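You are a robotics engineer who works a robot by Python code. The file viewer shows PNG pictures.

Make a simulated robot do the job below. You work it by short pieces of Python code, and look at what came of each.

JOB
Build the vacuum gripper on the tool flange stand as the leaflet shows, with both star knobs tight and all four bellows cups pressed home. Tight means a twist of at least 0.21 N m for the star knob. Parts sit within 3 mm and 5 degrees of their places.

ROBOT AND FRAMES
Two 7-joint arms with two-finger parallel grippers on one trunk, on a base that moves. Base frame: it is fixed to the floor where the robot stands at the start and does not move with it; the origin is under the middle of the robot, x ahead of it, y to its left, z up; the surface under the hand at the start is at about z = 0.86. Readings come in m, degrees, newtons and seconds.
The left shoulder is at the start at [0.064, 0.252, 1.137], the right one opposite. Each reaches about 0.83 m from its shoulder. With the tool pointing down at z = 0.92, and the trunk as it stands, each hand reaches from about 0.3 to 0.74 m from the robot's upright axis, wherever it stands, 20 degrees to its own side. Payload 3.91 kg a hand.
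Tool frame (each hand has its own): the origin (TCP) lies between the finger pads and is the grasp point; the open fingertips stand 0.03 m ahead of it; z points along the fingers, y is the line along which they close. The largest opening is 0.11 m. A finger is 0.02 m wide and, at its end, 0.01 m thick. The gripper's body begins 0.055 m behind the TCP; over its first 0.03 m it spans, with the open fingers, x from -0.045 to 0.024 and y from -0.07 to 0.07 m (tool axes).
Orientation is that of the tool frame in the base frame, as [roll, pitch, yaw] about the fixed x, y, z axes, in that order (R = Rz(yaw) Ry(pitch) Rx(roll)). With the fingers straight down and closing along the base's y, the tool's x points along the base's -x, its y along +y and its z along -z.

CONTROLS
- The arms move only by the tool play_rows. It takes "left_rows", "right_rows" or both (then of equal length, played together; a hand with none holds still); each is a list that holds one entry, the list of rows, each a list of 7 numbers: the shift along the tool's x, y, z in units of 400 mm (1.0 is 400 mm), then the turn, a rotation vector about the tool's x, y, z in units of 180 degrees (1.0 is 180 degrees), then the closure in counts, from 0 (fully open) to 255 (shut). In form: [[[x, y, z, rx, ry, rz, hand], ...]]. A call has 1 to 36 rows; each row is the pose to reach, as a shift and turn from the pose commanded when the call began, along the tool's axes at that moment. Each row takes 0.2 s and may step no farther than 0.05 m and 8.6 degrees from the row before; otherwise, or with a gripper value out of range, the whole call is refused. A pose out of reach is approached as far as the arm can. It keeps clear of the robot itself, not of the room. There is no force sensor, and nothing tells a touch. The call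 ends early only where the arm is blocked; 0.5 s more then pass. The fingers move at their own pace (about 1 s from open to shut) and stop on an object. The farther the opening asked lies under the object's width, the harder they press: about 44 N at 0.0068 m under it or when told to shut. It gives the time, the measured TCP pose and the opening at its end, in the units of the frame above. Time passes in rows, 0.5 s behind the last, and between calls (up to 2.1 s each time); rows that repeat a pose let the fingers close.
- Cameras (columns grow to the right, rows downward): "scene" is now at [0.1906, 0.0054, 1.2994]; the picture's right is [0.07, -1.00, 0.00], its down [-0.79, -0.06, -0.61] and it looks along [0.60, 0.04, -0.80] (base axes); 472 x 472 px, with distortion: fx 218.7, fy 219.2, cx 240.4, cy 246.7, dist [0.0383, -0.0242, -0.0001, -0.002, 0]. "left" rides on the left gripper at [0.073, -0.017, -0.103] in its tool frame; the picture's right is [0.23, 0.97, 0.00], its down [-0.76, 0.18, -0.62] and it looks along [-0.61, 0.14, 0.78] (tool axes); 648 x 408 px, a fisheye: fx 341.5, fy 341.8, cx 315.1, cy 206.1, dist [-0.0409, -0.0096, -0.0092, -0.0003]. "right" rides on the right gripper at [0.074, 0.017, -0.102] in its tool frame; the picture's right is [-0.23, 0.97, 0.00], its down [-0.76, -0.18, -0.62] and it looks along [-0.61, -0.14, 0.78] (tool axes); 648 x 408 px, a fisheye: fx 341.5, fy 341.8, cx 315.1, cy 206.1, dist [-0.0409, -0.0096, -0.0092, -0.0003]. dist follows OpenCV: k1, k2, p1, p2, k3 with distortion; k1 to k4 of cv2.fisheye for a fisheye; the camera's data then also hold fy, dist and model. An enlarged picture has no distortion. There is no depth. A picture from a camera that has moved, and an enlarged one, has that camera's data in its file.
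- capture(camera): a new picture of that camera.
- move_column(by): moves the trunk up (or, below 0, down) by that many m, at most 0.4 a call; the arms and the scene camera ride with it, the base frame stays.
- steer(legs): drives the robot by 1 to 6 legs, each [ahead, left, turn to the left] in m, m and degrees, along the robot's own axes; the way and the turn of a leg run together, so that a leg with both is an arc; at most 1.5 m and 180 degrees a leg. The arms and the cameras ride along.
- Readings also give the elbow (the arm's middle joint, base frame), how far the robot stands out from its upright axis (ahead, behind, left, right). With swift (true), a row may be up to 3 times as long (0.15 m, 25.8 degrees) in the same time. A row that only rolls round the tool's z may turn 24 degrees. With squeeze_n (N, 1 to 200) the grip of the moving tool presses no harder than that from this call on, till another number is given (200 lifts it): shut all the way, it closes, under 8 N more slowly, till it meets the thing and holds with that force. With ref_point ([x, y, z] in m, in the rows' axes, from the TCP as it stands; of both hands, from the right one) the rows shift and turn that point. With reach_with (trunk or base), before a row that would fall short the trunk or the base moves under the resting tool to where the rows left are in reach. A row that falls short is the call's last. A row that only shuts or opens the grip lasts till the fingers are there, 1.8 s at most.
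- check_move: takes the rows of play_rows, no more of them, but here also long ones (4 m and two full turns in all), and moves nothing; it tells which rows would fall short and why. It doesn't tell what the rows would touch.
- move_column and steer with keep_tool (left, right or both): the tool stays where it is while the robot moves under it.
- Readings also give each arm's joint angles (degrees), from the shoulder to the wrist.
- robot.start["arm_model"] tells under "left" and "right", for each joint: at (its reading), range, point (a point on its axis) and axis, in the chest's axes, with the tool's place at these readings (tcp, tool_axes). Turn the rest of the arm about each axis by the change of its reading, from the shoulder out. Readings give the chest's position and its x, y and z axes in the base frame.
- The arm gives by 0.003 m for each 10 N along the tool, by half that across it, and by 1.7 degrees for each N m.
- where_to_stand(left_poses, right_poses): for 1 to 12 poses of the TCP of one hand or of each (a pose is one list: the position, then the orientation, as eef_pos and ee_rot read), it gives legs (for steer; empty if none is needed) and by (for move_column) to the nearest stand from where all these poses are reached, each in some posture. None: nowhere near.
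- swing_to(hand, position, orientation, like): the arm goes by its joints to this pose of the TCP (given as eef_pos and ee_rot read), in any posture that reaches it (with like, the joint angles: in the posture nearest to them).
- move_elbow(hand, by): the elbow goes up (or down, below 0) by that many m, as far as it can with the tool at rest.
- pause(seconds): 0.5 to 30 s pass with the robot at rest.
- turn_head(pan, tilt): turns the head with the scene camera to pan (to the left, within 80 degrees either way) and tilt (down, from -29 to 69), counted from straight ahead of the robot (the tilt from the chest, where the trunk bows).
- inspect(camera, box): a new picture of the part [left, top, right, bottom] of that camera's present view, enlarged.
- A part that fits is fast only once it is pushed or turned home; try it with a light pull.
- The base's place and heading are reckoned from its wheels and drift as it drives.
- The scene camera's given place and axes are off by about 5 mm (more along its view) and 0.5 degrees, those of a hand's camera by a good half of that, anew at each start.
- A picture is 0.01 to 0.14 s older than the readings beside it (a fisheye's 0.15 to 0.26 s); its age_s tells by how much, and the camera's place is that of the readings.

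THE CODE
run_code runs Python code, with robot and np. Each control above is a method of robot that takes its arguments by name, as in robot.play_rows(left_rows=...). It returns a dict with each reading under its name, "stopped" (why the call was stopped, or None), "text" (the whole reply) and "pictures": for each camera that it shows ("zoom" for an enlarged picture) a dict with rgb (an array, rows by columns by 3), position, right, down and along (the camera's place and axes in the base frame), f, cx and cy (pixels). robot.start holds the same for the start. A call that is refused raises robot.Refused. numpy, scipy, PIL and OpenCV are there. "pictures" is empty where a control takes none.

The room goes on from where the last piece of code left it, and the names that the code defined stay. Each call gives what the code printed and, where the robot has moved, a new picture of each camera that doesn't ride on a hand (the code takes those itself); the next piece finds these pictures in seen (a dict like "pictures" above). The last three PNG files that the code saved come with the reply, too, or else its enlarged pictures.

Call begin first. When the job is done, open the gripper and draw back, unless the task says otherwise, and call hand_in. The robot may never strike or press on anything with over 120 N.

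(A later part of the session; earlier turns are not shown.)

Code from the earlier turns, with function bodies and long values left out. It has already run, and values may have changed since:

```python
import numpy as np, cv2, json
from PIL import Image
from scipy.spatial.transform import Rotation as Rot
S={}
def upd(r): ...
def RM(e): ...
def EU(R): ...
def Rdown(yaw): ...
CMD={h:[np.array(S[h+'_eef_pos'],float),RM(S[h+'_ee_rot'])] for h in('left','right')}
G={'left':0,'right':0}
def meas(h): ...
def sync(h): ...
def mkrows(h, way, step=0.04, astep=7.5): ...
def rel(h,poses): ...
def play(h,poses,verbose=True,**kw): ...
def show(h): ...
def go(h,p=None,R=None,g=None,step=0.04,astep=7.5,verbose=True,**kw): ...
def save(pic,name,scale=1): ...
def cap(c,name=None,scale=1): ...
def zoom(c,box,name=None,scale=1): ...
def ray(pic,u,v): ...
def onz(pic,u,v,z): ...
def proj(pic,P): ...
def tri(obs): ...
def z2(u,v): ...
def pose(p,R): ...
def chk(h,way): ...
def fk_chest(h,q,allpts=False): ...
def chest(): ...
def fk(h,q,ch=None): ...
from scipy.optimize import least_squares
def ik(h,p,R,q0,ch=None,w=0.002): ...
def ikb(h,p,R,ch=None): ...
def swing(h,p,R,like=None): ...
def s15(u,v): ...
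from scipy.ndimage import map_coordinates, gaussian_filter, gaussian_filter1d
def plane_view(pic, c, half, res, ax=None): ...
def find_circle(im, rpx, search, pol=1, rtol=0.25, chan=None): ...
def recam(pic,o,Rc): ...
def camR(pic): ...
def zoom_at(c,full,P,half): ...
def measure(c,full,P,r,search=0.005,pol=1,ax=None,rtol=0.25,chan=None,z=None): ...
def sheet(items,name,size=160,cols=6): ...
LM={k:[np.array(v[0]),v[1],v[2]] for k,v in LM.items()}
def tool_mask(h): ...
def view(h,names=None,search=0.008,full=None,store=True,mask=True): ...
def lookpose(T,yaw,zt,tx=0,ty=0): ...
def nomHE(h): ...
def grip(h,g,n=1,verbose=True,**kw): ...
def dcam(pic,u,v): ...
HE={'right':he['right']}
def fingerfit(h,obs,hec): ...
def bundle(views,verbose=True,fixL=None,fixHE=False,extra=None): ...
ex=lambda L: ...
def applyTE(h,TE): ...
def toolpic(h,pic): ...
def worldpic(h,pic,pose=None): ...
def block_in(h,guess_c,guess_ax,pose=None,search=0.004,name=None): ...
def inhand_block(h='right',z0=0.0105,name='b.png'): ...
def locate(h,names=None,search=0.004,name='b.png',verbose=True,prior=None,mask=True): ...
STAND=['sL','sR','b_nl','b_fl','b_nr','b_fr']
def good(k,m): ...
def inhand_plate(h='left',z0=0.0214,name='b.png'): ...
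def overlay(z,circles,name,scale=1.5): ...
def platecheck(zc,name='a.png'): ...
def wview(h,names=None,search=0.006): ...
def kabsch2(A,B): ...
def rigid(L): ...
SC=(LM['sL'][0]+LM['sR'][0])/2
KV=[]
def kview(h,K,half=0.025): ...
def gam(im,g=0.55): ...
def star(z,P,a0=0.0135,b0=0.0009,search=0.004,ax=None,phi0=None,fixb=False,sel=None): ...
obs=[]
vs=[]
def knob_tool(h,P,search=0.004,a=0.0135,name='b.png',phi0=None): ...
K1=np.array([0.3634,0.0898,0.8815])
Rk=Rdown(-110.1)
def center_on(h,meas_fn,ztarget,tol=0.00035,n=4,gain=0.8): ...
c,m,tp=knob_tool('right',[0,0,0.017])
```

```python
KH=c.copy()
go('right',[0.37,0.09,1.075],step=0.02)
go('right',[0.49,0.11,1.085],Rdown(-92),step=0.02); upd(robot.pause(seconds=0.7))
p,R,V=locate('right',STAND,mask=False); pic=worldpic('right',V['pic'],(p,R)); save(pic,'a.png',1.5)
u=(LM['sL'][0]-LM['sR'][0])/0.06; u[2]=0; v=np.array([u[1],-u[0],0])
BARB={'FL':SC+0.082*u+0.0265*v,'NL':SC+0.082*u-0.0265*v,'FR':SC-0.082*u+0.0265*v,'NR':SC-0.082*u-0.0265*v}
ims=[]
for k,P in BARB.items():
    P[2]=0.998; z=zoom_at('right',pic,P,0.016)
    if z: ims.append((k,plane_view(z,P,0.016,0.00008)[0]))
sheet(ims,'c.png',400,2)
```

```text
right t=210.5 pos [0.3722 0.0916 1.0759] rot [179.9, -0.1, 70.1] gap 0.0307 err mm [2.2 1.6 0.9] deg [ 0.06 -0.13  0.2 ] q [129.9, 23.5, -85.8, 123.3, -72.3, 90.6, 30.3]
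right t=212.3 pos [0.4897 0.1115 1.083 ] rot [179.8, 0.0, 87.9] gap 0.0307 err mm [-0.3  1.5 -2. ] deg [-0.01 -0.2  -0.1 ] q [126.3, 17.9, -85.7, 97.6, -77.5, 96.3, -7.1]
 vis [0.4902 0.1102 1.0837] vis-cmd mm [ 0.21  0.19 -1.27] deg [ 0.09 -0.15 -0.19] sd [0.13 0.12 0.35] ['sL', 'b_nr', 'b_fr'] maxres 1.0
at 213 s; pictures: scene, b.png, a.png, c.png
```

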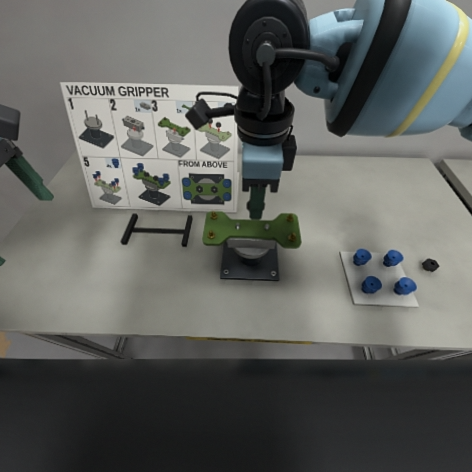

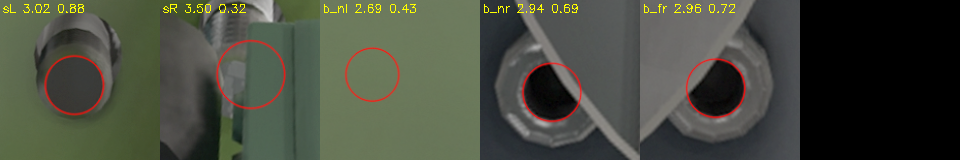

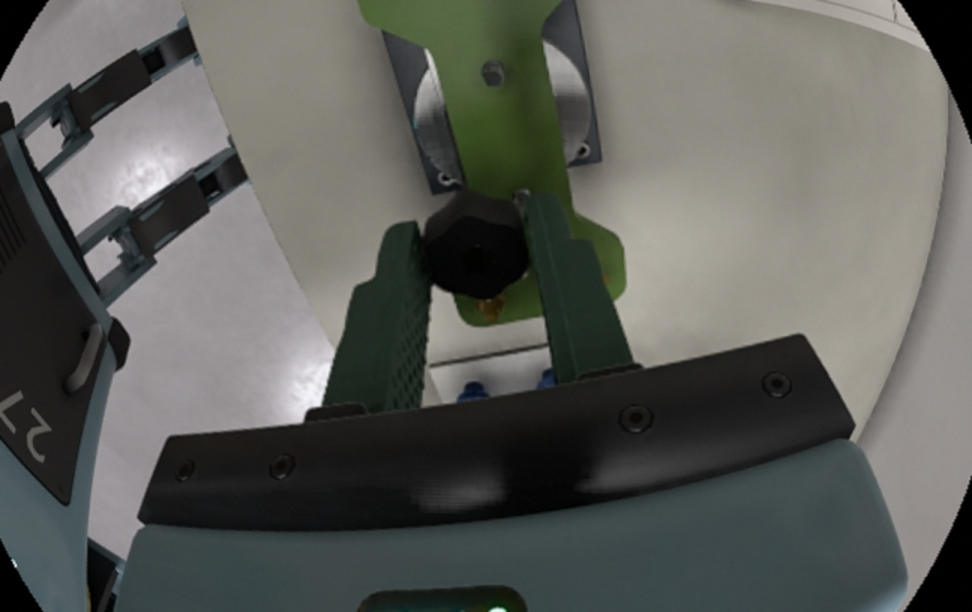

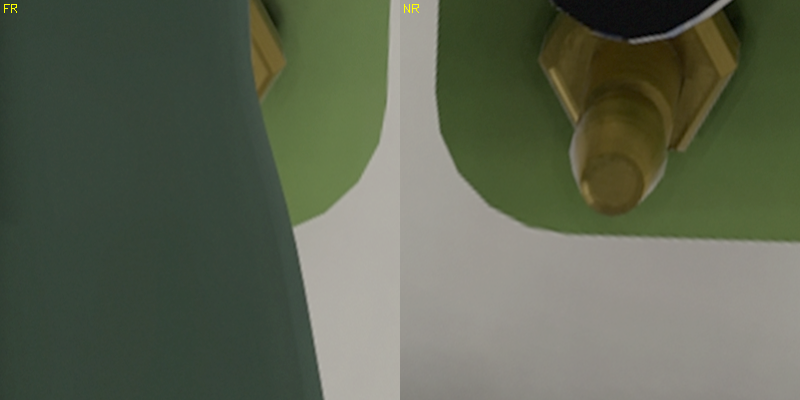

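```python
def obs_pose(h,C,Tg,roll,vt=None):
    vt=np.array([-0.40,0.12 if h=='left' else -0.12,0.91]) if vt is None else np.array(vt); vt=vt/np.linalg.norm(vt)
    w=np.array(Tg)-C; w/=np.linalg.norm(w)
    xt=np.array([1.,0,0])-vt*vt[0]; xt/=np.linalg.norm(xt)
    dn=np.array([0,0,-1.]); dn=dn-w*(w@dn); dn/=np.linalg.norm(dn); xw=Rot.from_rotvec(w*np.radians(roll)).apply(dn)
    R=np.stack([w,xw,np.cross(w,xw)],1)@np.stack([vt,xt,np.cross(vt,xt)],1).T
    return np.array(C)-R@HE[h][0],R
Tg=np.array([0.5055,0.10,0.997])
for C in([0.45,0.40,1.045],[0.40,0.38,1.045]):
  for roll in(-120,-90,-60,-30,0,30,60,90):
    p,R=obs_pose('left',np.array(C),Tg,roll); q,e,mg,el=ikb('left',p,R); print(C,roll,p,'x',R[:,0],'z',R[:,2],np.round(q),'%.4f %.0f'%(e,mg),el)
```

```text
[0.45, 0.4, 1.045] -120 [0.4918 0.2878 1.0079] x [-0.8395  0.1736  0.5149] z [-0.1009 -0.9809  0.1662] [  45.   32.  -17.   99.  -48.   73. -132.] 0.0000 40 [0.2239 0.5611 0.9036]
[0.45, 0.4, 1.045] -90 [0.4984 0.287  1.0205] x [-0.9732  0.2213  0.0621] z [-0.2224 -0.9749 -0.0121] [  53.   29.  -16.   96.  -56.   85. -152.] 0.0000 20 [0.2609 0.5477 0.9167]
[0.45, 0.4, 1.045] -60 [0.498  0.2847 1.0346] x [-0.8654  0.3137 -0.3907] z [-0.2406 -0.9442 -0.225 ] [ 114.   55. -104.   99.   -9.   58.  148.] 0.0000 24 [0.3092 0.6494 1.1539]
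[0.45, 0.4, 1.045] -30 [0.4906 0.2814 1.0464] x [-0.545   0.426  -0.7222] z [-0.1506 -0.897  -0.4155] [114.  58. -95. 107. -29.  52. 140.] 0.0000 32 [0.2946 0.6611 1.1569]
[0.45, 0.4, 1.045] 0 [0.4782 0.2781 1.0527] x [-0.0977  0.5282 -0.8435] z [ 0.0236 -0.8461 -0.5325] [109.  63. -86. 118. -52.  46. 135.] 0.0000 26 [0.2747 0.6746 1.1496]
[0.45, 0.4, 1.045] 30 [0.4641 0.2757 1.0519] x [ 0.3565  0.5928 -0.7222] z [ 0.2352 -0.805  -0.5447] [ 96.  66. -71. 130. -79.  41. 132.] 0.0000 14 [0.2518 0.6855 1.122 ]
[0.45, 0.4, 1.045] 60 [0.4522 0.2747 1.0441] x [ 0.6959  0.6025 -0.3907] z [ 0.4275 -0.7848 -0.4487] [  59.   60.  -35.  139. -107.   47.  120.] 0.0000 5 [0.2195 0.6729 1.0282]
[0.45, 0.4, 1.045] 90 [0.4455 0.2755 1.0315] x [0.8296 0.5548 0.0621] z [ 0.5491 -0.7908 -0.2704] [  32.   42.  -12.  143. -118.   52.   82.] 0.0000 1 [0.1585 0.6099 0.9158]
[0.4, 0.38, 1.045] -120 [0.4609 0.2771 1.0075] x [-0.8564  0.0213  0.5159] z [ 0.074  -0.9838  0.1634] [  34.   34.  -14.  113.  -53.   59. -130.] 0.0000 31 [0.1712 0.5738 0.8915]
[0.4, 0.38, 1.045] -90 [0.4676 0.2774 1.0201] x [-0.9969  0.0459  0.0633] z [-0.0469 -0.9988 -0.0149] [  43.   35.  -15.  111.  -60.   69. -148.] 0.0000 24 [0.2117 0.5762 0.9081]
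[0.4, 0.38, 1.045] -60 [0.4676 0.275  1.0342] x [-0.9076  0.1571 -0.3893] z [-0.0705 -0.9712 -0.2277] [ 116.   62. -108.  114.   -8.   41.  149.] 0.0000 23 [0.2754 0.6744 1.1599]
[0.4, 0.38, 1.045] -30 [0.4609 0.2705 1.046 ] x [-0.6123  0.3252 -0.7206] z [ 0.0096 -0.9084 -0.4181] [ 120.   64. -104.  121.  -33.   35.  149.] 0.0000 23 [0.2667 0.6796 1.1729]
[0.4, 0.38, 1.045] 0 [0.4493 0.265  1.0524] x [-0.1903  0.505  -0.8419] z [ 0.1719 -0.8271 -0.535 ] [115.  66. -92. 131. -69.  34. 159.] 0.0000 13 [0.2564 0.6857 1.1625]
[0.4, 0.38, 1.045] 30 [0.4359 0.2601 1.0515] x [ 0.2455  0.6484 -0.7206] z [ 0.373  -0.7493 -0.5472] [  60.   50.  -29.  141. -107.   66.  156.] 0.0001 3 [0.2481 0.6396 0.9963]
[0.4, 0.38, 1.045] 60 [0.4242 0.257  1.0438] x [ 0.5782  0.717  -0.3893] z [ 0.5588 -0.6957 -0.4513] [  45.   35.  -17.  144. -121.   75.  122.] 0.0188 0 [0.2216 0.5782 0.9143]
[0.4, 0.38, 1.045] 90 [0.4175 0.2567 1.0311] x [0.7188 0.6924 0.0633] z [ 0.6797 -0.6807 -0.273 ] [ 70.  67. -67. 144.  15. -27. -38.] 0.0309 0 [0.2161 0.6884 1.063 ]
at 213 s; pictures: none, as the robot has not moved
```

```python
go('right',[SC[0]-0.002,0.082,1.075],Rdown(-92),step=0.02)
pO,RO=obs_pose('left',np.array([0.445,0.43,1.05]),Tg,0); q,e,mg,el=ikb('left',pO+[0,0.03,0.06],RO); print(q,mg)
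play('left',mkrows('left',[([0.43,0.43,1.13],Rdown(170),0),([0.44,0.41,1.13],Rdown(255),0),(pO+[0,0.05,0.05],RO,0)]))
go('left',pO,RO,step=0.02); upd(robot.pause(seconds=0.7))
pl=worldpic('left',cap('left'),meas('left')); save(pl,'a.png',1.5)
z=zoom_at('left',pl,[0.5045,0.082,1.02],0.045); save(z,'b.png',1.5)
```

```text
right t=213.7 pos [0.5037 0.0833 1.072 ] rot [179.9, 0.0, 87.8] gap 0.0307 err mm [ 0.1  1.3 -3. ] deg [-0.  -0.1 -0.2] q [124.9, 21.9, -86.3, 98.5, -79.0, 95.9, -10.4]
[111.8656  69.9091 -77.0399 115.5556 -43.9597  58.6111 133.533 ] 28.44437900893739
left t=220.7 pos [0.4738 0.3598 1.1066] rot [-172.1, 57.6, 100.9] gap 0.1098 err mm [ 0.8  1.7 -1.1] deg [-0.16  0.18  0.18] q [119.7, 72.9, -89.0, 114.4, -39.1, 57.9, 126.3]
left t=222.0 pos [0.4726 0.3105 1.0586] rot [-172.6, 57.6, 100.3] gap 0.1098 err mm [-0.4  2.4  0.9] deg [-0.11 -0.08  0.01] q [121.5, 67.5, -97.5, 118.5, -42.7, 46.2, 127.1]
at 223 s; pictures: scene, a.png, b.png
```

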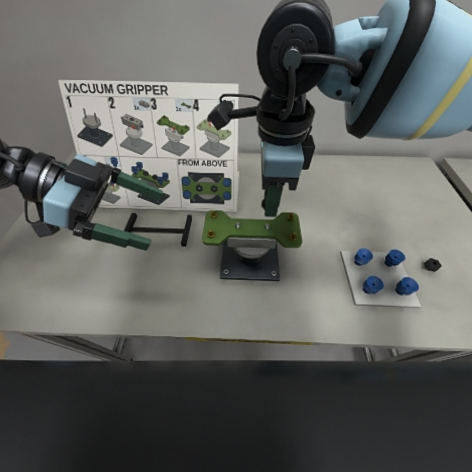

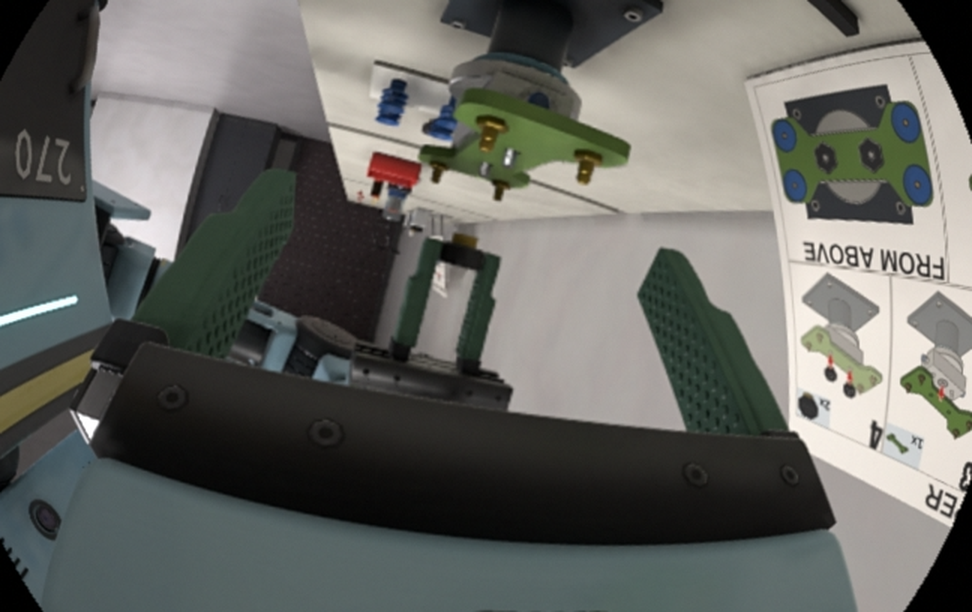

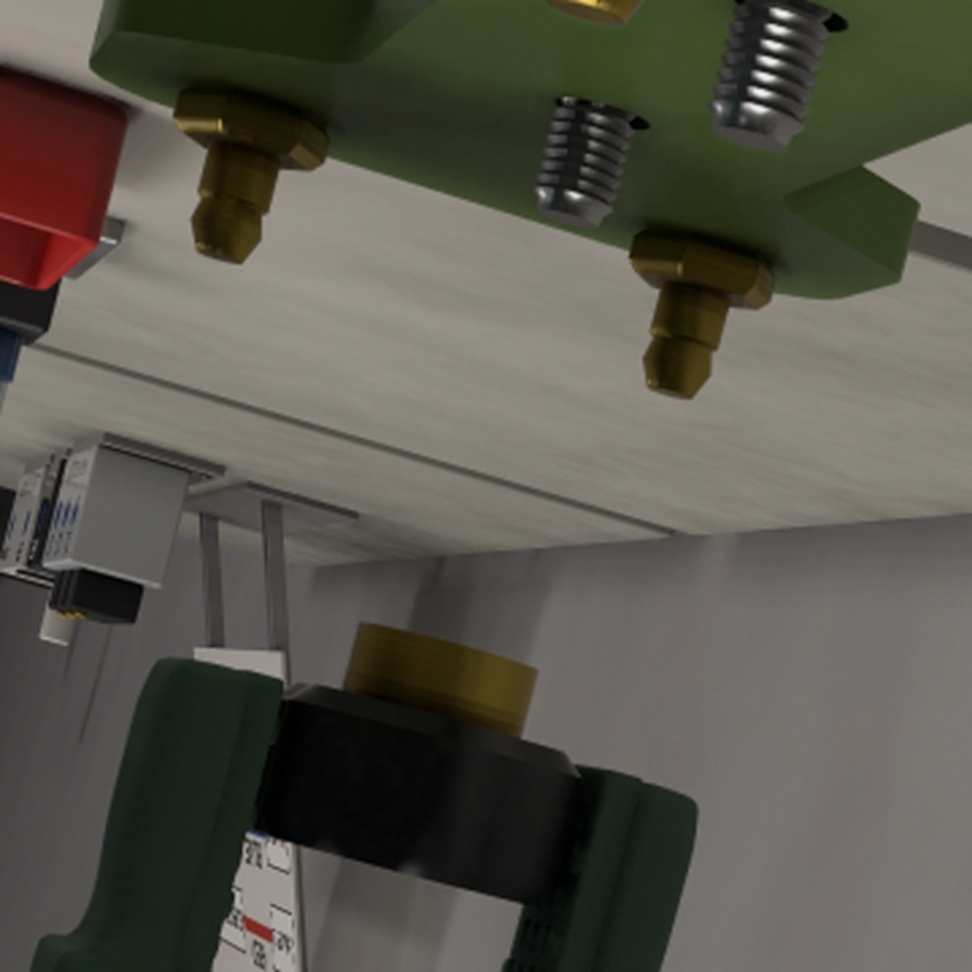

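```python
OBS={'pose':meas('left'),'corr':np.zeros(3)}
def side(P,half=0.03,name='a.png',res=0.00007,marks=True,ret=False):
    pl=worldpic('left',cap('left'),(OBS['pose'][0]+OBS['corr'],OBS['pose'][1])); P=np.array(P,float); z=zoom_at('left',pl,P,half*1.05)
    w=(P-pl['position'])*[1,1,0]; w/=np.linalg.norm(w); rt=np.array([w[1],-w[0],0]); ax=np.stack([rt,[0,0,-1.]],1)
    im,f=plane_view(z,P,half,res,ax); raw=im.copy(); im=gam(im,0.7).copy(); n=(im.shape[0]-1)//2
    if marks:
        for k in range(-int(half*1e3),int(half*1e3)+1):
            o=int(round(n+k*1e-3/res)); L=16 if k%5==0 else 7
            cv2.line(im,(0,o),(L,o),(255,255,0),1); cv2.line(im,(o,im.shape[0]-1),(o,im.shape[0]-1-L),(255,255,0),1)
            if k%5==0: cv2.putText(im,'%.1f'%((P[2]-k*1e-3)*1e3),(18,o+4),0,0.4,(255,255,0),1); cv2.putText(im,str(k),(o-8,im.shape[0]-20),0,0.4,(255,255,0),1)
        for y in range(0,im.shape[0],12): cv2.line(im,(n,y),(n,y+2),(255,0,0),1)
    if name: Image.fromarray(im).save(name)
    return dict(im=raw,f=f,rt=rt,n=n,res=res,z=z,P=P,pl=pl)
sR=LM['sR'][0]; sL=LM['sL'][0]; print(sR,sL)
go('right',[sR[0],sR[1],1.040],Rdown(-92),step=0.008); upd(robot.pause(seconds=0.8))
p,R,V=locate('right',STAND,mask=False)
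sv=side(sR+[0,0,0.008]); print(sv['rt'],sv['n'])
```

```text
[0.5045 0.0821 0.9924] [0.5067 0.142  0.9925]
right t=224.0 pos [0.5054 0.0836 1.0395] rot [179.8, 0.0, 87.9] gap 0.0307 err mm [ 0.9  1.5 -0.5] deg [-0.01 -0.2  -0.1 ] q [123.9, 22.4, -89.3, 99.8, -80.9, 92.7, -10.2]
 vis [0.5056 0.0823 1.0395] vis-cmd mm [ 1.13  0.22 -0.49] deg [ 0.05 -0.06 -0.12] sd [0.25 0.1  0.82] ['sL', 'b_fr'] maxres 0.6
[-0.9857 -0.1687  0.    ] 429
at 225 s; pictures: scene, b.png, a.png
```

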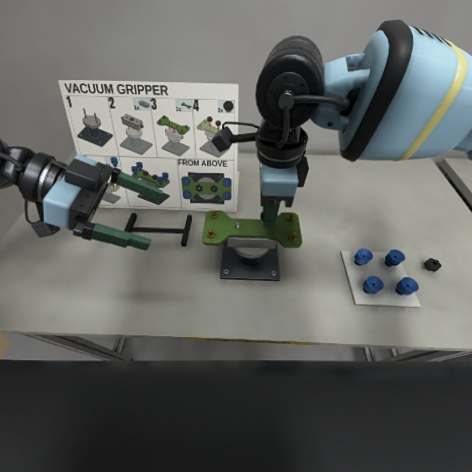

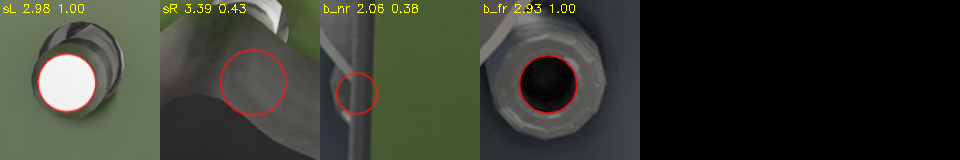

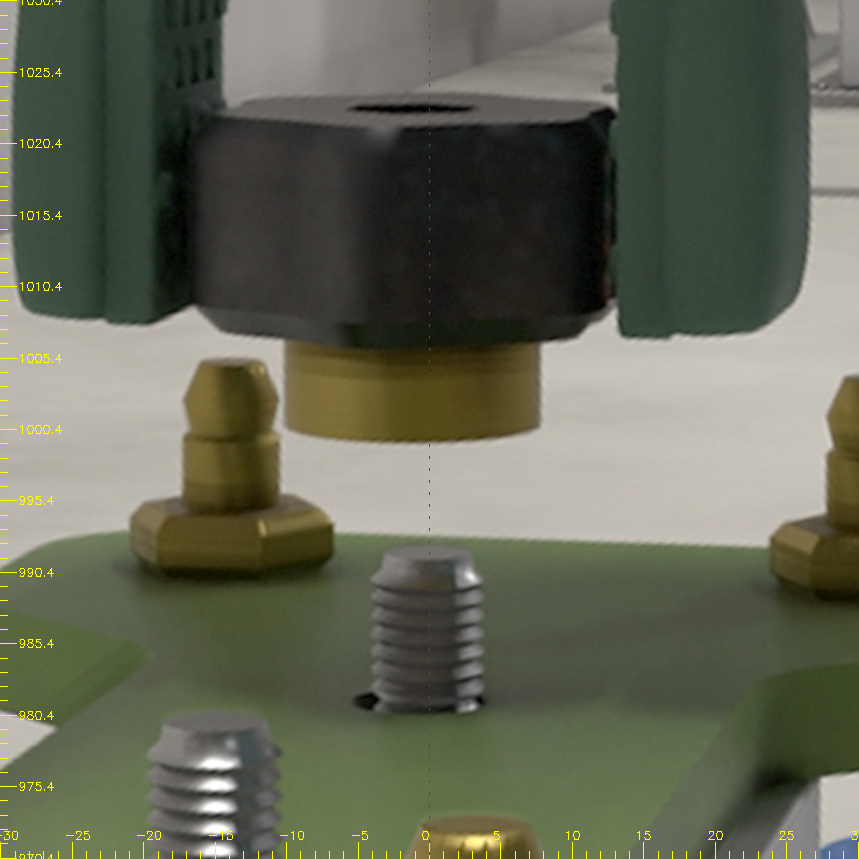

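```python
OBS['corr']=np.array([-0.00015,0,0.0008])
def servo(h,target,Ptool,names,tol=0.0003,n=6,gain=0.75,R=None,ztol=0.0008):
    for i in range(n):
        p,Rv,V=locate(h,names,mask=False,verbose=False); e=np.array(target)-(p+Rv@Ptool)
        print('  servo err mm',np.round(e*1e3,2),[k for k,m in V['obs'].items() if good(k,m)],'tilt',np.round(np.degrees(Rv[:2,2]),2))
        if (np.hypot(e[0],e[1])<tol and abs(e[2])<ztol) or i==n-1: break
        go(h,CMD[h][0]+e*gain,R,step=0.003,verbose=False); upd(robot.pause(seconds=0.6))
    return p,Rv,e
KB=KH+[0,0,0.022]
go('right',CMD['right'][0]+[-0.0008,-0.0002,-0.0065],step=0.002); upd(robot.pause(seconds=0.6))
p,R,e=servo('right',sR+[0,0,0.002],KB,['sL','b_fr','b_nr']); show('right')
sv=side(sR+[0,0,0.005])
```

```text
right t=226.0 pos [0.5045 0.0838 1.0337] rot [179.9, 0.0, 87.9] gap 0.0307 err mm [0.8 1.9 0.2] deg [-0.  -0.1 -0.1] q [123.4, 22.5, -89.6, 100.3, -81.5, 92.2, -9.9]
  servo err mm [ 0.06  0.09 -0.52] ['sL', 'b_fr'] tilt [-0.    0.08]
right t=226.6 pos [0.5045 0.0834 1.034 ] rot [180.0, -0.1, 87.9] gap 0.0307 err mm [0.8 1.5 0.5] deg [ 0.1 -0.  -0.1] q [123.4, 22.5, -89.6, 100.3, -81.5, 92.2, -9.9]
at 227 s; pictures: scene, b.png, a.png
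```

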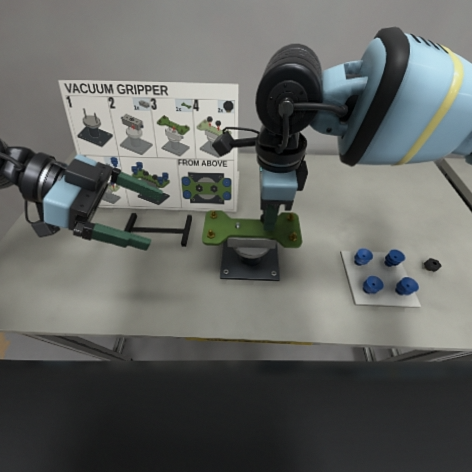

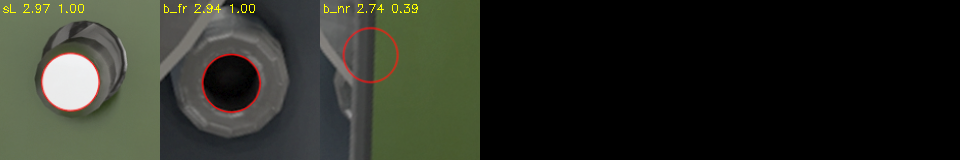

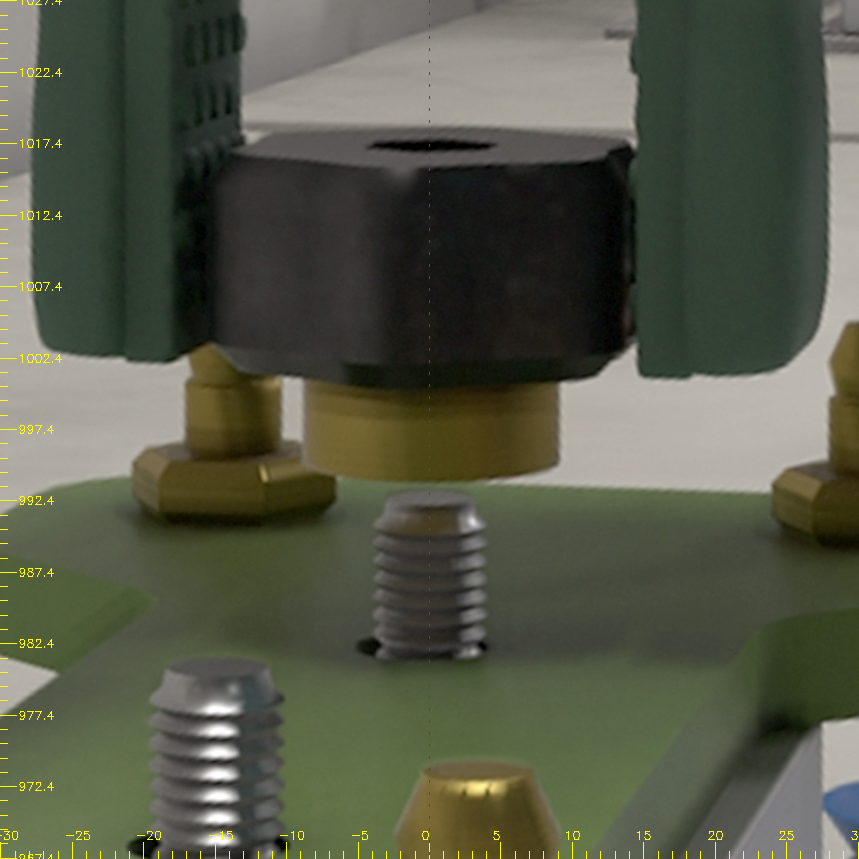

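```python
def setref(P,box):
    sv=side(P,name=None); OBS['ref']=(np.array(P),box,cv2.cvtColor(sv['im'],cv2.COLOR_RGB2GRAY).astype(np.float32)[box[1]:box[3],box[0]:box[2]]); return sv
def hub(name='a.png',verbose=True,cols=(5,7)):
    P,box,tpl=OBS['ref']; sv=side(P,name=name); im=sv['im'].astype(np.float32); res=sv['res']*1e3; n=sv['n']
    g=cv2.cvtColor(sv['im'],cv2.COLOR_RGB2GRAY).astype(np.float32); m=45; sub=g[max(box[1]-m,0):box[3]+m,max(box[0]-m,0):box[2]+m]
    c=cv2.matchTemplate(sub,tpl,cv2.TM_CCOEFF_NORMED); j,i=np.unravel_index(np.argmax(c),c.shape); dx=i-(box[0]-max(box[0]-m,0)); dy=j-(box[1]-max(box[1]-m,0))
    br=(im[...,0]-im[...,1])/(im.sum(2)+20)+0.15*(im[...,1]-im[...,2])/(im.sum(2)+20)
    pr=gaussian_filter1d(br[:,int(n+dx+cols[0]/res):int(n+dx+cols[1]/res)].mean(1),1.5); d=np.gradient(pr)
    lo=int(n-12/res); hi=int(n+dy+(P[2]-0.979)*1e3/res); k=lo+np.argmin(d[lo:hi])
    o=sv['pl']['position']; zb=P[2]*1e3-(k-dy-n)*res; el=(o[2]-zb/1e3)/np.hypot(*(o-P)[:2]); zb+=el*6.7
    row=gaussian_filter1d(br[k-45:k-25].mean(0),1.5); dd=np.gradient(row); a,b=int(n+5/res),int(n+13/res); xr=(a+np.argmin(dd[a:b])-dx-n)*res-9
    if verbose: print('  hub bottom z %.2f  lateral %.2f  (ref shift %.2f %.2f, q %.2f) cmd z %.2f'%(zb,xr,dx*res,dy*res,c.max(),CMD['right'][0][2]*1e3))
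    return zb,xr
setref(sR+[0,0,0.005],(100,650,600,810)); hub()
for i in range(4):
    go('right',CMD['right'][0]+[0,0,-0.0016],step=0.001,verbose=False); upd(robot.pause(seconds=0.5)); hub()
show('right'); knob_tool('right',KH)
```

```text
hub bottom z 995.30  lateral 0.03  (ref shift 0.00 0.00, q 1.00) cmd z 1033.50
  hub bottom z 993.37  lateral 0.10  (ref shift 0.00 0.00, q 1.00) cmd z 1031.90
  hub bottom z 992.21  lateral 0.10  (ref shift 0.00 0.00, q 1.00) cmd z 1030.30
  hub bottom z 989.94  lateral 0.10  (ref shift 0.00 0.00, q 0.99) cmd z 1028.70
  hub bottom z 995.23  lateral 2.06  (ref shift 0.07 0.00, q 0.99) cmd z 1027.10
right t=231.0 pos [0.505  0.0827 1.0247] rot [179.9, 0.0, 87.8] gap 0.0307 err mm [ 1.3  0.8 -2.4] deg [-0.  -0.1 -0.2] q [122.7, 22.7, -90.0, 100.6, -82.2, 91.5, -9.8]
  knob in tool (by size) [ 0.01 -0.14 16.55] at plane [-0.01 -0.14 16.58] a 13.503 phi 0.13 inl 0.78
at 231 s; pictures: scene, a.png, b.png
```

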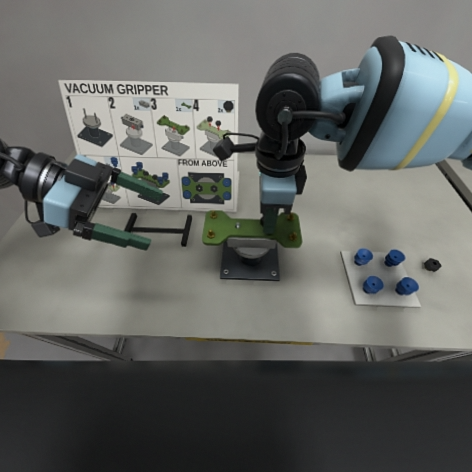

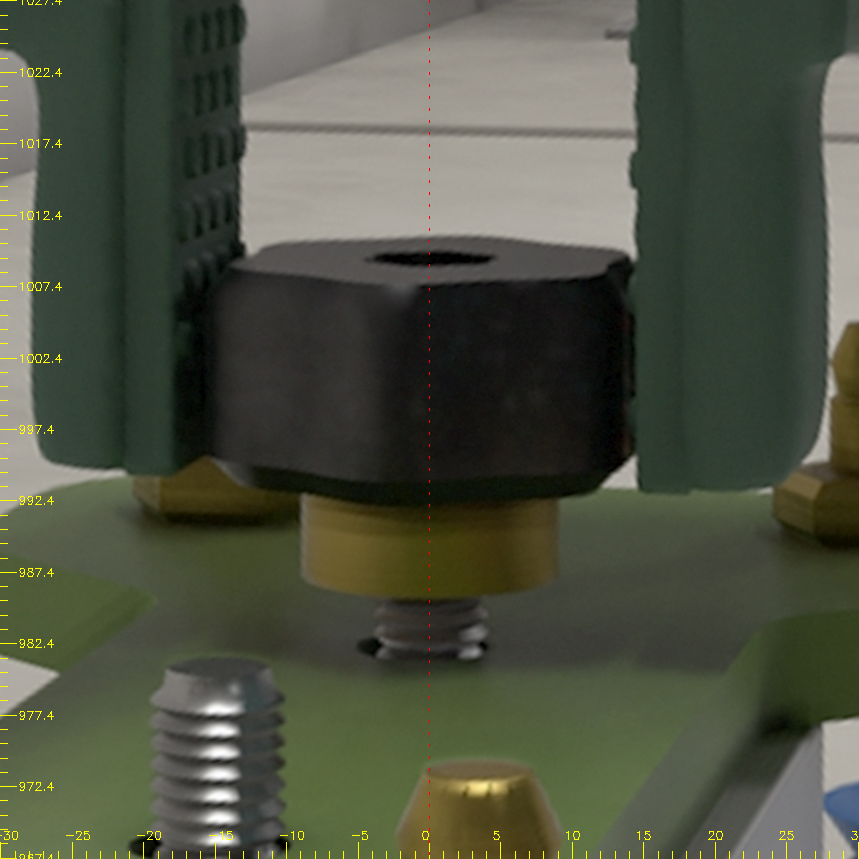

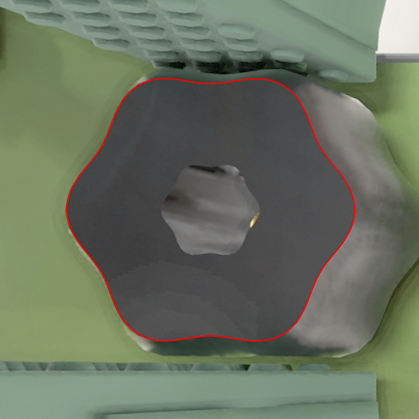

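```python
def hub(name='a.png',verbose=True,cols=(5,7)):
    P,box,tpl=OBS['ref']; sv=side(P,name=name); im=sv['im'].astype(np.float32); res=sv['res']*1e3; n=sv['n']
    g=cv2.cvtColor(sv['im'],cv2.COLOR_RGB2GRAY).astype(np.float32); m=45; sub=g[max(box[1]-m,0):box[3]+m,max(box[0]-m,0):box[2]+m]
    c=cv2.matchTemplate(sub,tpl,cv2.TM_CCOEFF_NORMED); j,i=np.unravel_index(np.argmax(c),c.shape); dx=i-(box[0]-max(box[0]-m,0)); dy=j-(box[1]-max(box[1]-m,0))
    br=(im[...,0]-im[...,1])+0.25*(im[...,0]-im[...,2])
    pr=gaussian_filter1d(br[:,int(n+dx+cols[0]/res):int(n+dx+cols[1]/res)].mean(1),1.5); d=np.gradient(pr)
    lo=int(n-12/res); hi=int(n+dy+(P[2]-0.979)*1e3/res); k=lo+np.argmin(d[lo:hi]); a,b,c_=d[k-1:k+2]; ks=k+0.5*(a-c_)/(a-2*b+c_)
    o=sv['pl']['position']; zb=P[2]*1e3-(ks-dy-n)*res; el=(o[2]-zb/1e3)/np.hypot(*(o-P)[:2]); zb+=el*6.7
    row=gaussian_filter1d(br[k-45:k-25].mean(0),1.5); dd=np.gradient(row); a,b=int(n+5/res),int(n+13/res); xr=(a+np.argmin(dd[a:b])-dx-n)*res-9
    if verbose: print('  hub bottom z %.2f  lateral %.2f  (ref shift %.2f %.2f, q %.2f) cmd z %.2f'%(zb,xr,dx*res,dy*res,c.max(),CMD['right'][0][2]*1e3))
    return zb,xr
sv=setref(sR+[0,0,0.005],(100,680,600,810)); hub()
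for i in range(2):
    go('right',CMD['right'][0]+[0,0,-0.0015],step=0.001,verbose=False); upd(robot.pause(seconds=0.5)); hub()
show('right'); knob_tool('right',KH)
```

```text
hub bottom z 987.28  lateral 0.10  (ref shift 0.00 0.00, q 1.00) cmd z 1027.10
  hub bottom z 987.20  lateral 0.03  (ref shift 0.00 -0.07, q 0.99) cmd z 1025.60
  hub bottom z 987.13  lateral 0.31  (ref shift -1.33 -0.84, q 0.96) cmd z 1024.10
right t=233.4 pos [0.505  0.0827 1.0246] rot [-179.9, -0.1, 87.9] gap 0.0307 err mm [1.3 0.8 0.5] deg [ 0.1  0.1 -0.1] q [122.6, 22.6, -90.0, 100.4, -82.2, 91.6, -10.0]
  knob in tool (by size) [ 0.01 -0.14 16.56] at plane [-0.01 -0.15 16.58] a 13.503 phi 0.12 inl 0.79
at 233 s; pictures: scene, a.png, b.png
```

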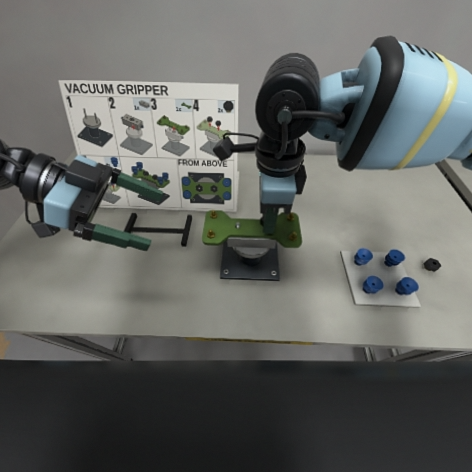

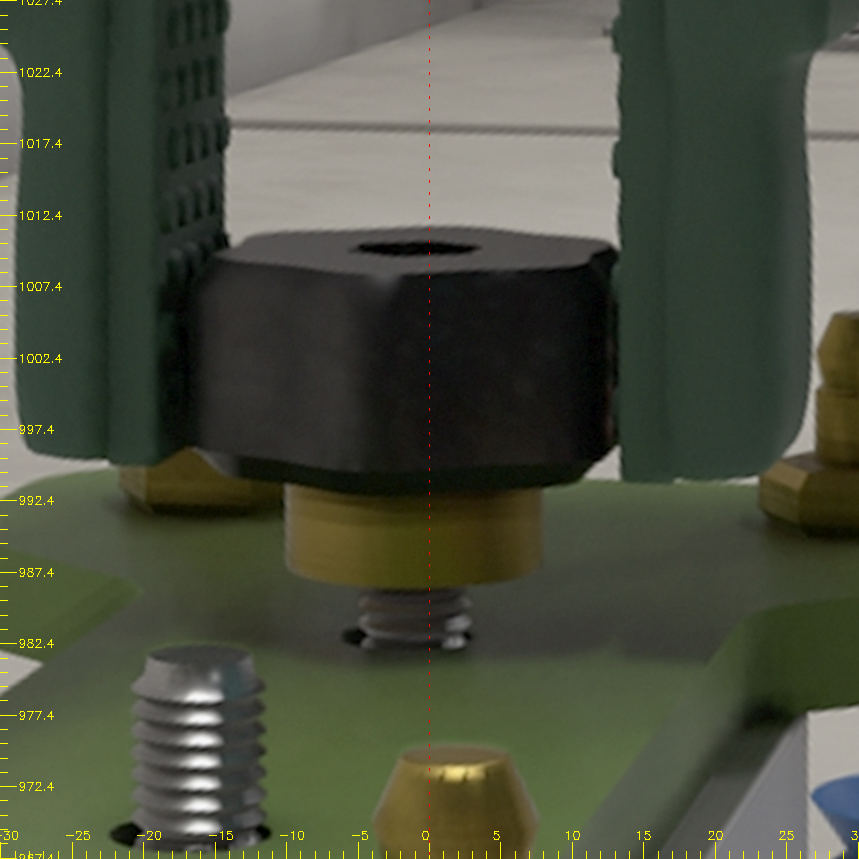

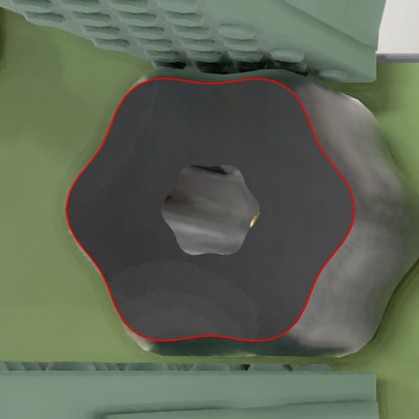

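```python
YAW={'right':-92.0}
def turn(h,dyaw,dz=0.0,astep=12,verbose=True,xy=None):
    n=max(1,int(np.ceil(abs(dyaw)/astep))); p0=CMD[h][0].copy(); y0=YAW[h]; d=np.array([0,0,dz])
    if xy is not None: d[:2]=np.array(xy)-p0[:2]
    r=play(h,[(p0+d*i/n,Rdown(y0+dyaw*i/n),G[h]) for i in range(1,n+1)],verbose) if abs(dyaw)<=170 else None
    if r is None:
        k=int(np.ceil(abs(dyaw)/170))
        for j in range(k):
            r=turn(h,dyaw/k,dz/k,astep,verbose and j==k-1,xy)
            if r['stopped']: break
        return r
    YAW[h]=y0+dyaw; return r
turn('right',-80,-0.0003); upd(robot.pause(seconds=0.5)); hub()
turn('right',-80,-0.0003); upd(robot.pause(seconds=0.5)); hub(); knob_tool('right',KH)
print({k:v for k,v in S.items() if 'allow' in k})
```

```text
right t=235.1 pos [0.5048 0.0829 1.0244] rot [180.0, -0.1, 8.2] gap 0.0307 err mm [1.1 1.  0.6] deg [ 0.01 -0.1   0.2 ] q [123.2, 22.6, -92.5, 100.4, -81.6, 89.5, 69.4]
  hub bottom z 986.76  lateral 0.31  (ref shift -1.12 -0.98, q 0.90) cmd z 1023.80
right t=237.5 pos [0.5039 0.0828 1.0249] rot [-179.9, 0.0, -72.0] gap 0.0307 err mm [0.2 0.9 1.4] deg [ 0.03 -0.1  -0.  ] q [130.4, 22.2, -98.2, 100.7, -76.5, 85.2, 148.8]
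  hub bottom z 986.55  lateral 0.03  (ref shift -0.84 -0.70, q 0.93) cmd z 1023.50
  knob in tool (by size) [-0.21 -0.21 16.92] at plane [ 0.01 -0.16 16.58] a 13.462 phi 0.13 inl 0.80
{"left joints allow a turn about the tool's z of": [310.0, -70.0], "right joints allow a turn about the tool's z of": [20.0, -320.0]}
at 238 s; pictures: scene, a.png, b.png
```

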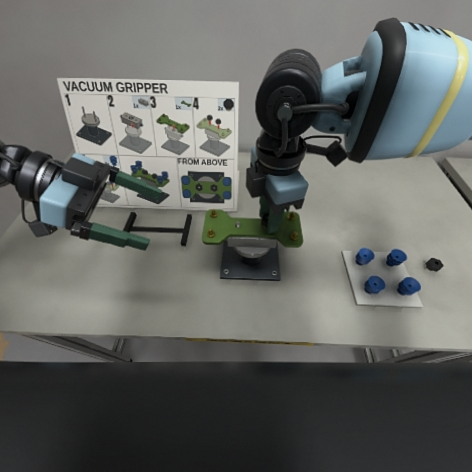

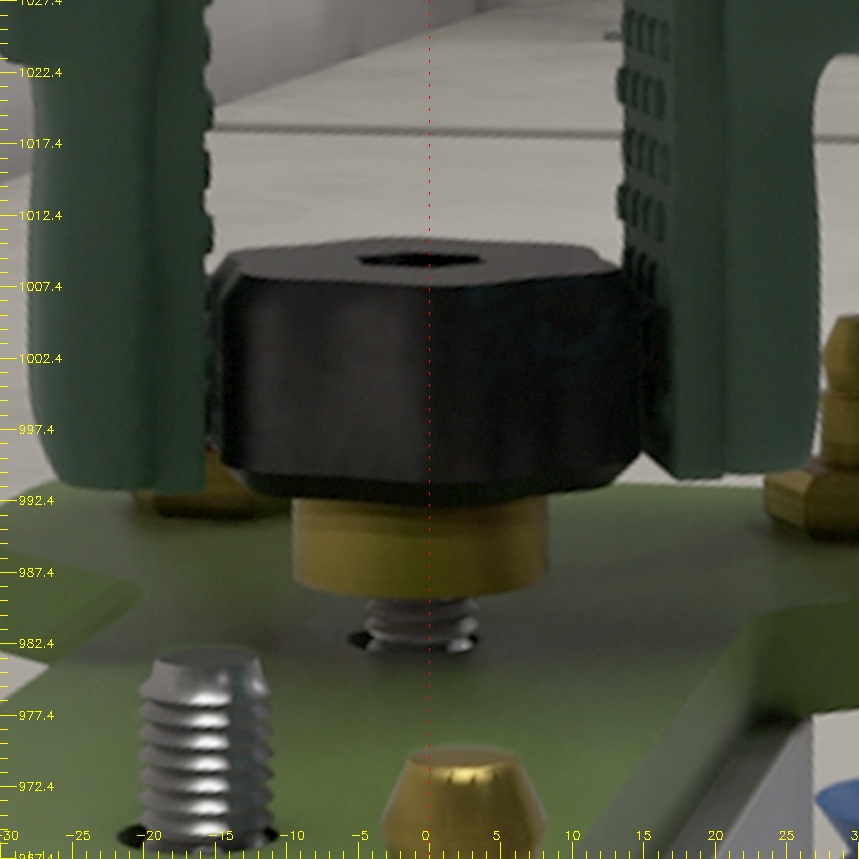

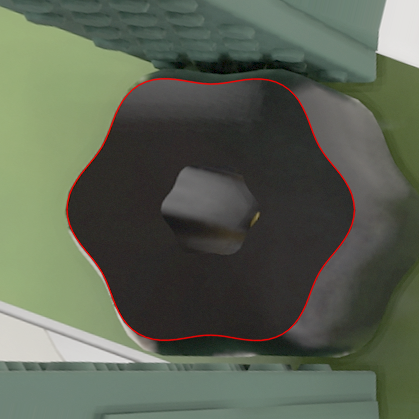

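```python
def regrip(h,back=300,dz=0.0012):
    go(h,CMD[h][0]+[0,0,dz],verbose=False); grip(h,175,verbose=False); grip(h,150,verbose=False)
    print('  gap',S[h+'_finger_gap'])
    turn(h,back,0,astep=20,verbose=False); upd(robot.pause(seconds=0.5))
    for i in range(4):
        c,m,tp=knob_tool(h,[0,0,0.0166]); e=c-[0,0,0.0166]; ph=(m['phi']+30)%60-30
        if m['inl']<0.6: print('poor fit'); return False
        if (np.hypot(e[0],e[1])<0.0005 and abs(e[2])<0.0012 and abs(ph)<1.5) or i==3: break
        if abs(ph)>=1.5: YAW[h]-=ph
        go(h,CMD[h][0]+CMD[h][1]@e*0.75,Rdown(YAW[h]),step=0.003,verbose=False); upd(robot.pause(seconds=0.5))
    grip(h,175,verbose=False); grip(h,255,n=1); return True
ok=regrip('right'); hub()
if ok:
    for i in range(2):
        turn('right',-150,-0.0007); upd(robot.pause(seconds=0.5)); hub()
    knob_tool('right',KH)
```

```text
gap 0.0456
  knob in tool (by size) [-0.51 -0.09 15.77] at plane [-1.05 -0.2  16.6 ] a 13.595 phi 0.41 inl 0.89
  knob in tool (by size) [-0.52 -0.05 15.79] at plane [-1.04 -0.15 16.6 ] a 13.592 phi 0.32 inl 0.93
  knob in tool (by size) [ 0.85  0.07 16.88] at plane [ 1.03  0.1  16.6 ] a 13.468 phi 0.35 inl 0.90
  knob in tool (by size) [ 0.88 -0.01 16.8 ] at plane [ 1.01  0.02 16.6 ] a 13.478 phi 0.33 inl 0.88
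right t=247.9 pos [0.5042 0.0831 1.0255] rot [179.9, -0.2, -132.0] gap 0.0306 err mm [ 0.4  1.2 -0.2] deg [-0.08  0.21 -0.  ] q [118.4, 22.1, -84.3, 100.2, -85.3, 96.5, -149.7]
  hub bottom z 986.59  lateral 0.10  (ref shift -0.70 -0.70, q 0.96) cmd z 1025.72
right t=251.0 pos [0.5036 0.082  1.0249] rot [-179.9, -0.2, 77.8] gap 0.0306 err mm [-0.2  0.1 -0.1] deg [ 0.22  0.06 -0.2 ] q [124.7, 22.8, -90.1, 100.9, -81.0, 91.6, 0.3]
  hub bottom z 986.14  lateral 0.17  (ref shift -0.63 -0.42, q 0.98) cmd z 1025.02
right t=254.4 pos [0.5046 0.0827 1.0243] rot [-180.0, -0.1, -72.0] gap 0.0306 err mm [ 0.8  0.8 -0. ] deg [-0.1  -0.03 -0.  ] q [130.5, 22.1, -97.8, 100.6, -76.5, 85.6, 149.0]
  hub bottom z 985.51  lateral 0.10  (ref shift -0.91 -0.63, q 0.92) cmd z 1024.32
  knob in tool (by size) [ 0.13 -0.2  17.34] at plane [ 0.61 -0.1  16.58] a 13.415 phi 0.23 inl 0.79
at 255 s; pictures: scene, a.png, b.png
```

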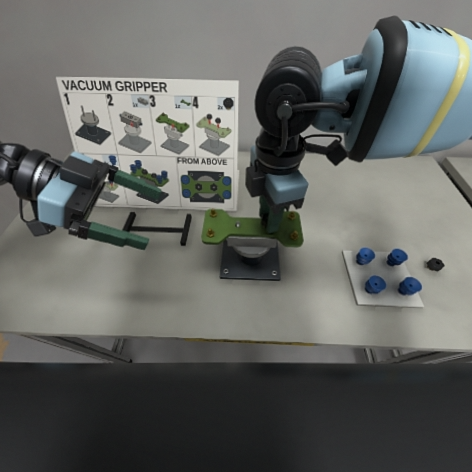

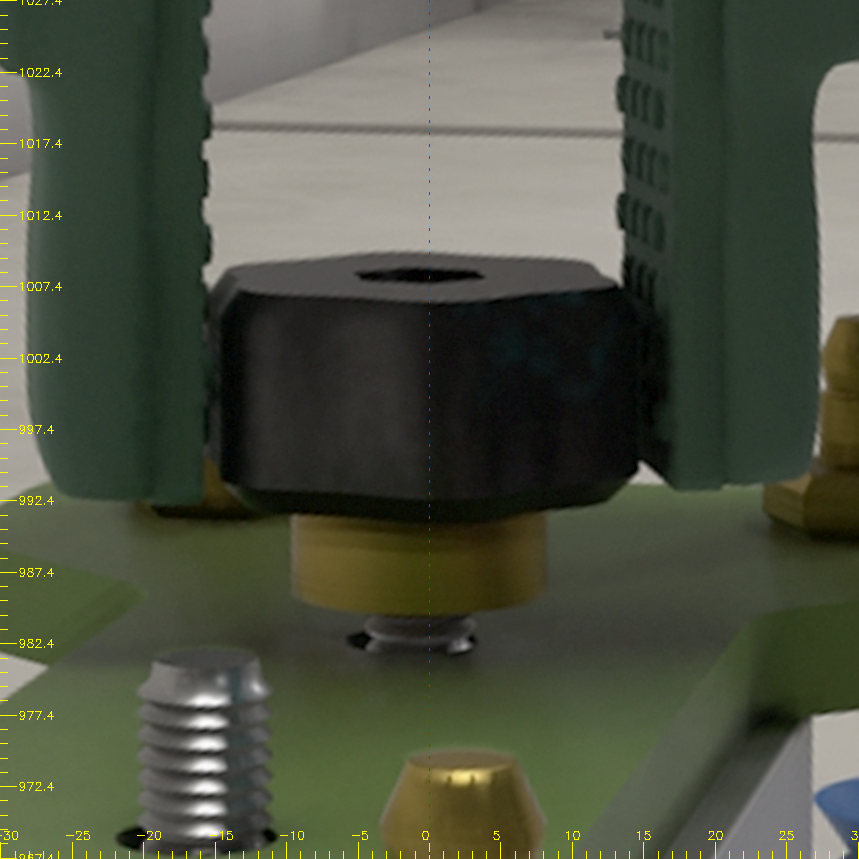

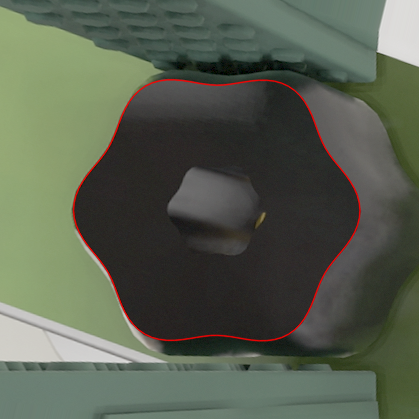

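```python
def regrip(h,back=300,dz=0.0,tol=0.0009):
    if dz: go(h,CMD[h][0]+[0,0,dz],verbose=False)
    grip(h,175,verbose=False); grip(h,150,verbose=False)
    turn(h,back,0,astep=20,verbose=False); upd(robot.pause(seconds=0.5))
    for i in range(4):
        c,m,tp=knob_tool(h,[0,0,0.0166]); e=c-[0,0,0.0166]; ph=(m['phi']+30)%60-30
        if m['inl']<0.6: print('poor fit'); return False
        if (np.hypot(e[0],e[1])<tol and abs(e[2])<0.0015 and abs(ph)<1.5) or i==3: break
        if abs(ph)>=1.5: YAW[h]-=ph
        go(h,CMD[h][0]+CMD[h][1]@e*0.6,Rdown(YAW[h]),step=0.003,verbose=False); upd(robot.pause(seconds=0.5))
    grip(h,175,verbose=False); grip(h,255,n=1); return True
for s_ in range(2):
    if not regrip('right'): break
    for i in range(2):
        r=turn('right',-150,-0.00053); upd(robot.pause(seconds=0.5)); zb,_=hub()
    knob_tool('right',KH)
```

```text
knob in tool (by size) [ 0.32  1.1  15.65] at plane [-0.29  0.99 16.6 ] a 13.607 phi 0.78 inl 0.91
  knob in tool (by size) [-0.71 -0.31 17.28] at plane [-0.27 -0.22 16.6 ] a 13.424 phi 0.66 inl 0.89
right t=263.0 pos [0.5041 0.0827 1.0243] rot [179.9, -0.2, -131.8] gap 0.0307 err mm [ 0.9  0.5 -0.6] deg [-0.08  0.21  0.2 ] q [118.1, 22.3, -83.7, 100.5, -85.6, 97.0, -149.5]
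right t=266.0 pos [0.5049 0.0841 1.0243] rot [179.9, -0.3, 78.0] gap 0.0307 err mm [ 1.7  1.9 -0.1] deg [ 0.27 -0.16 -0.  ] q [124.1, 22.7, -89.7, 100.9, -81.6, 91.9, 0.4]
  hub bottom z 984.88  lateral -0.04  (ref shift -0.14 -0.91, q 0.97) cmd z 1024.36
right t=269.4 pos [0.5051 0.081  1.0242] rot [180.0, -0.3, -72.0] gap 0.0307 err mm [ 1.9 -1.2  0.4] deg [-0.29 -0.09 -0.  ] q [130.8, 22.1, -97.5, 100.8, -76.6, 86.1, 149.1]
  hub bottom z 984.49  lateral 0.03  (ref shift -0.42 -0.70, q 0.93) cmd z 1023.83
  knob in tool (by size) [-1.1  -0.18 17.64] at plane [-0.42 -0.04 16.58] a 13.382 phi 0.42 inl 0.80
  knob in tool (by size) [-0.84  0.12 17.23] at plane [-0.44  0.21 16.6 ] a 13.430 phi 0.52 inl 0.92
right t=277.0 pos [0.5047 0.0814 1.0247] rot [179.9, 0.2, -132.0] gap 0.0306 err mm [ 1.5 -0.8  0.9] deg [ 0.22 -0.06  0.  ] q [119.2, 22.5, -83.2, 100.9, -85.2, 97.2, -149.1]
right t=280.0 pos [0.5054 0.0839 1.0232] rot [179.9, 0.1, 77.9] gap 0.0306 err mm [ 2.2  1.7 -0.1] deg [-0.12 -0.08 -0.1 ] q [123.1, 22.5, -88.6, 100.8, -82.3, 92.9, 0.6]
  hub bottom z 984.02  lateral 0.03  (ref shift -0.42 -0.84, q 0.96) cmd z 1023.30
right t=283.5 pos [0.5049 0.0817 1.0219] rot [179.9, 0.0, -72.2] gap 0.0306 err mm [ 1.7 -0.5 -0.9] deg [-0.03  0.1  -0.2 ] q [129.4, 22.4, -96.1, 100.8, -77.6, 87.0, 149.5]
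  hub bottom z 1007.86  lateral -0.67  (ref shift -0.35 -0.70, q 0.93) cmd z 1022.77
  knob in tool (by size) [-1.06 -0.21 17.73] at plane [-0.33 -0.05 16.58] a 13.372 phi 0.45 inl 0.82
at 284 s; pictures: scene, a.png, b.png
```

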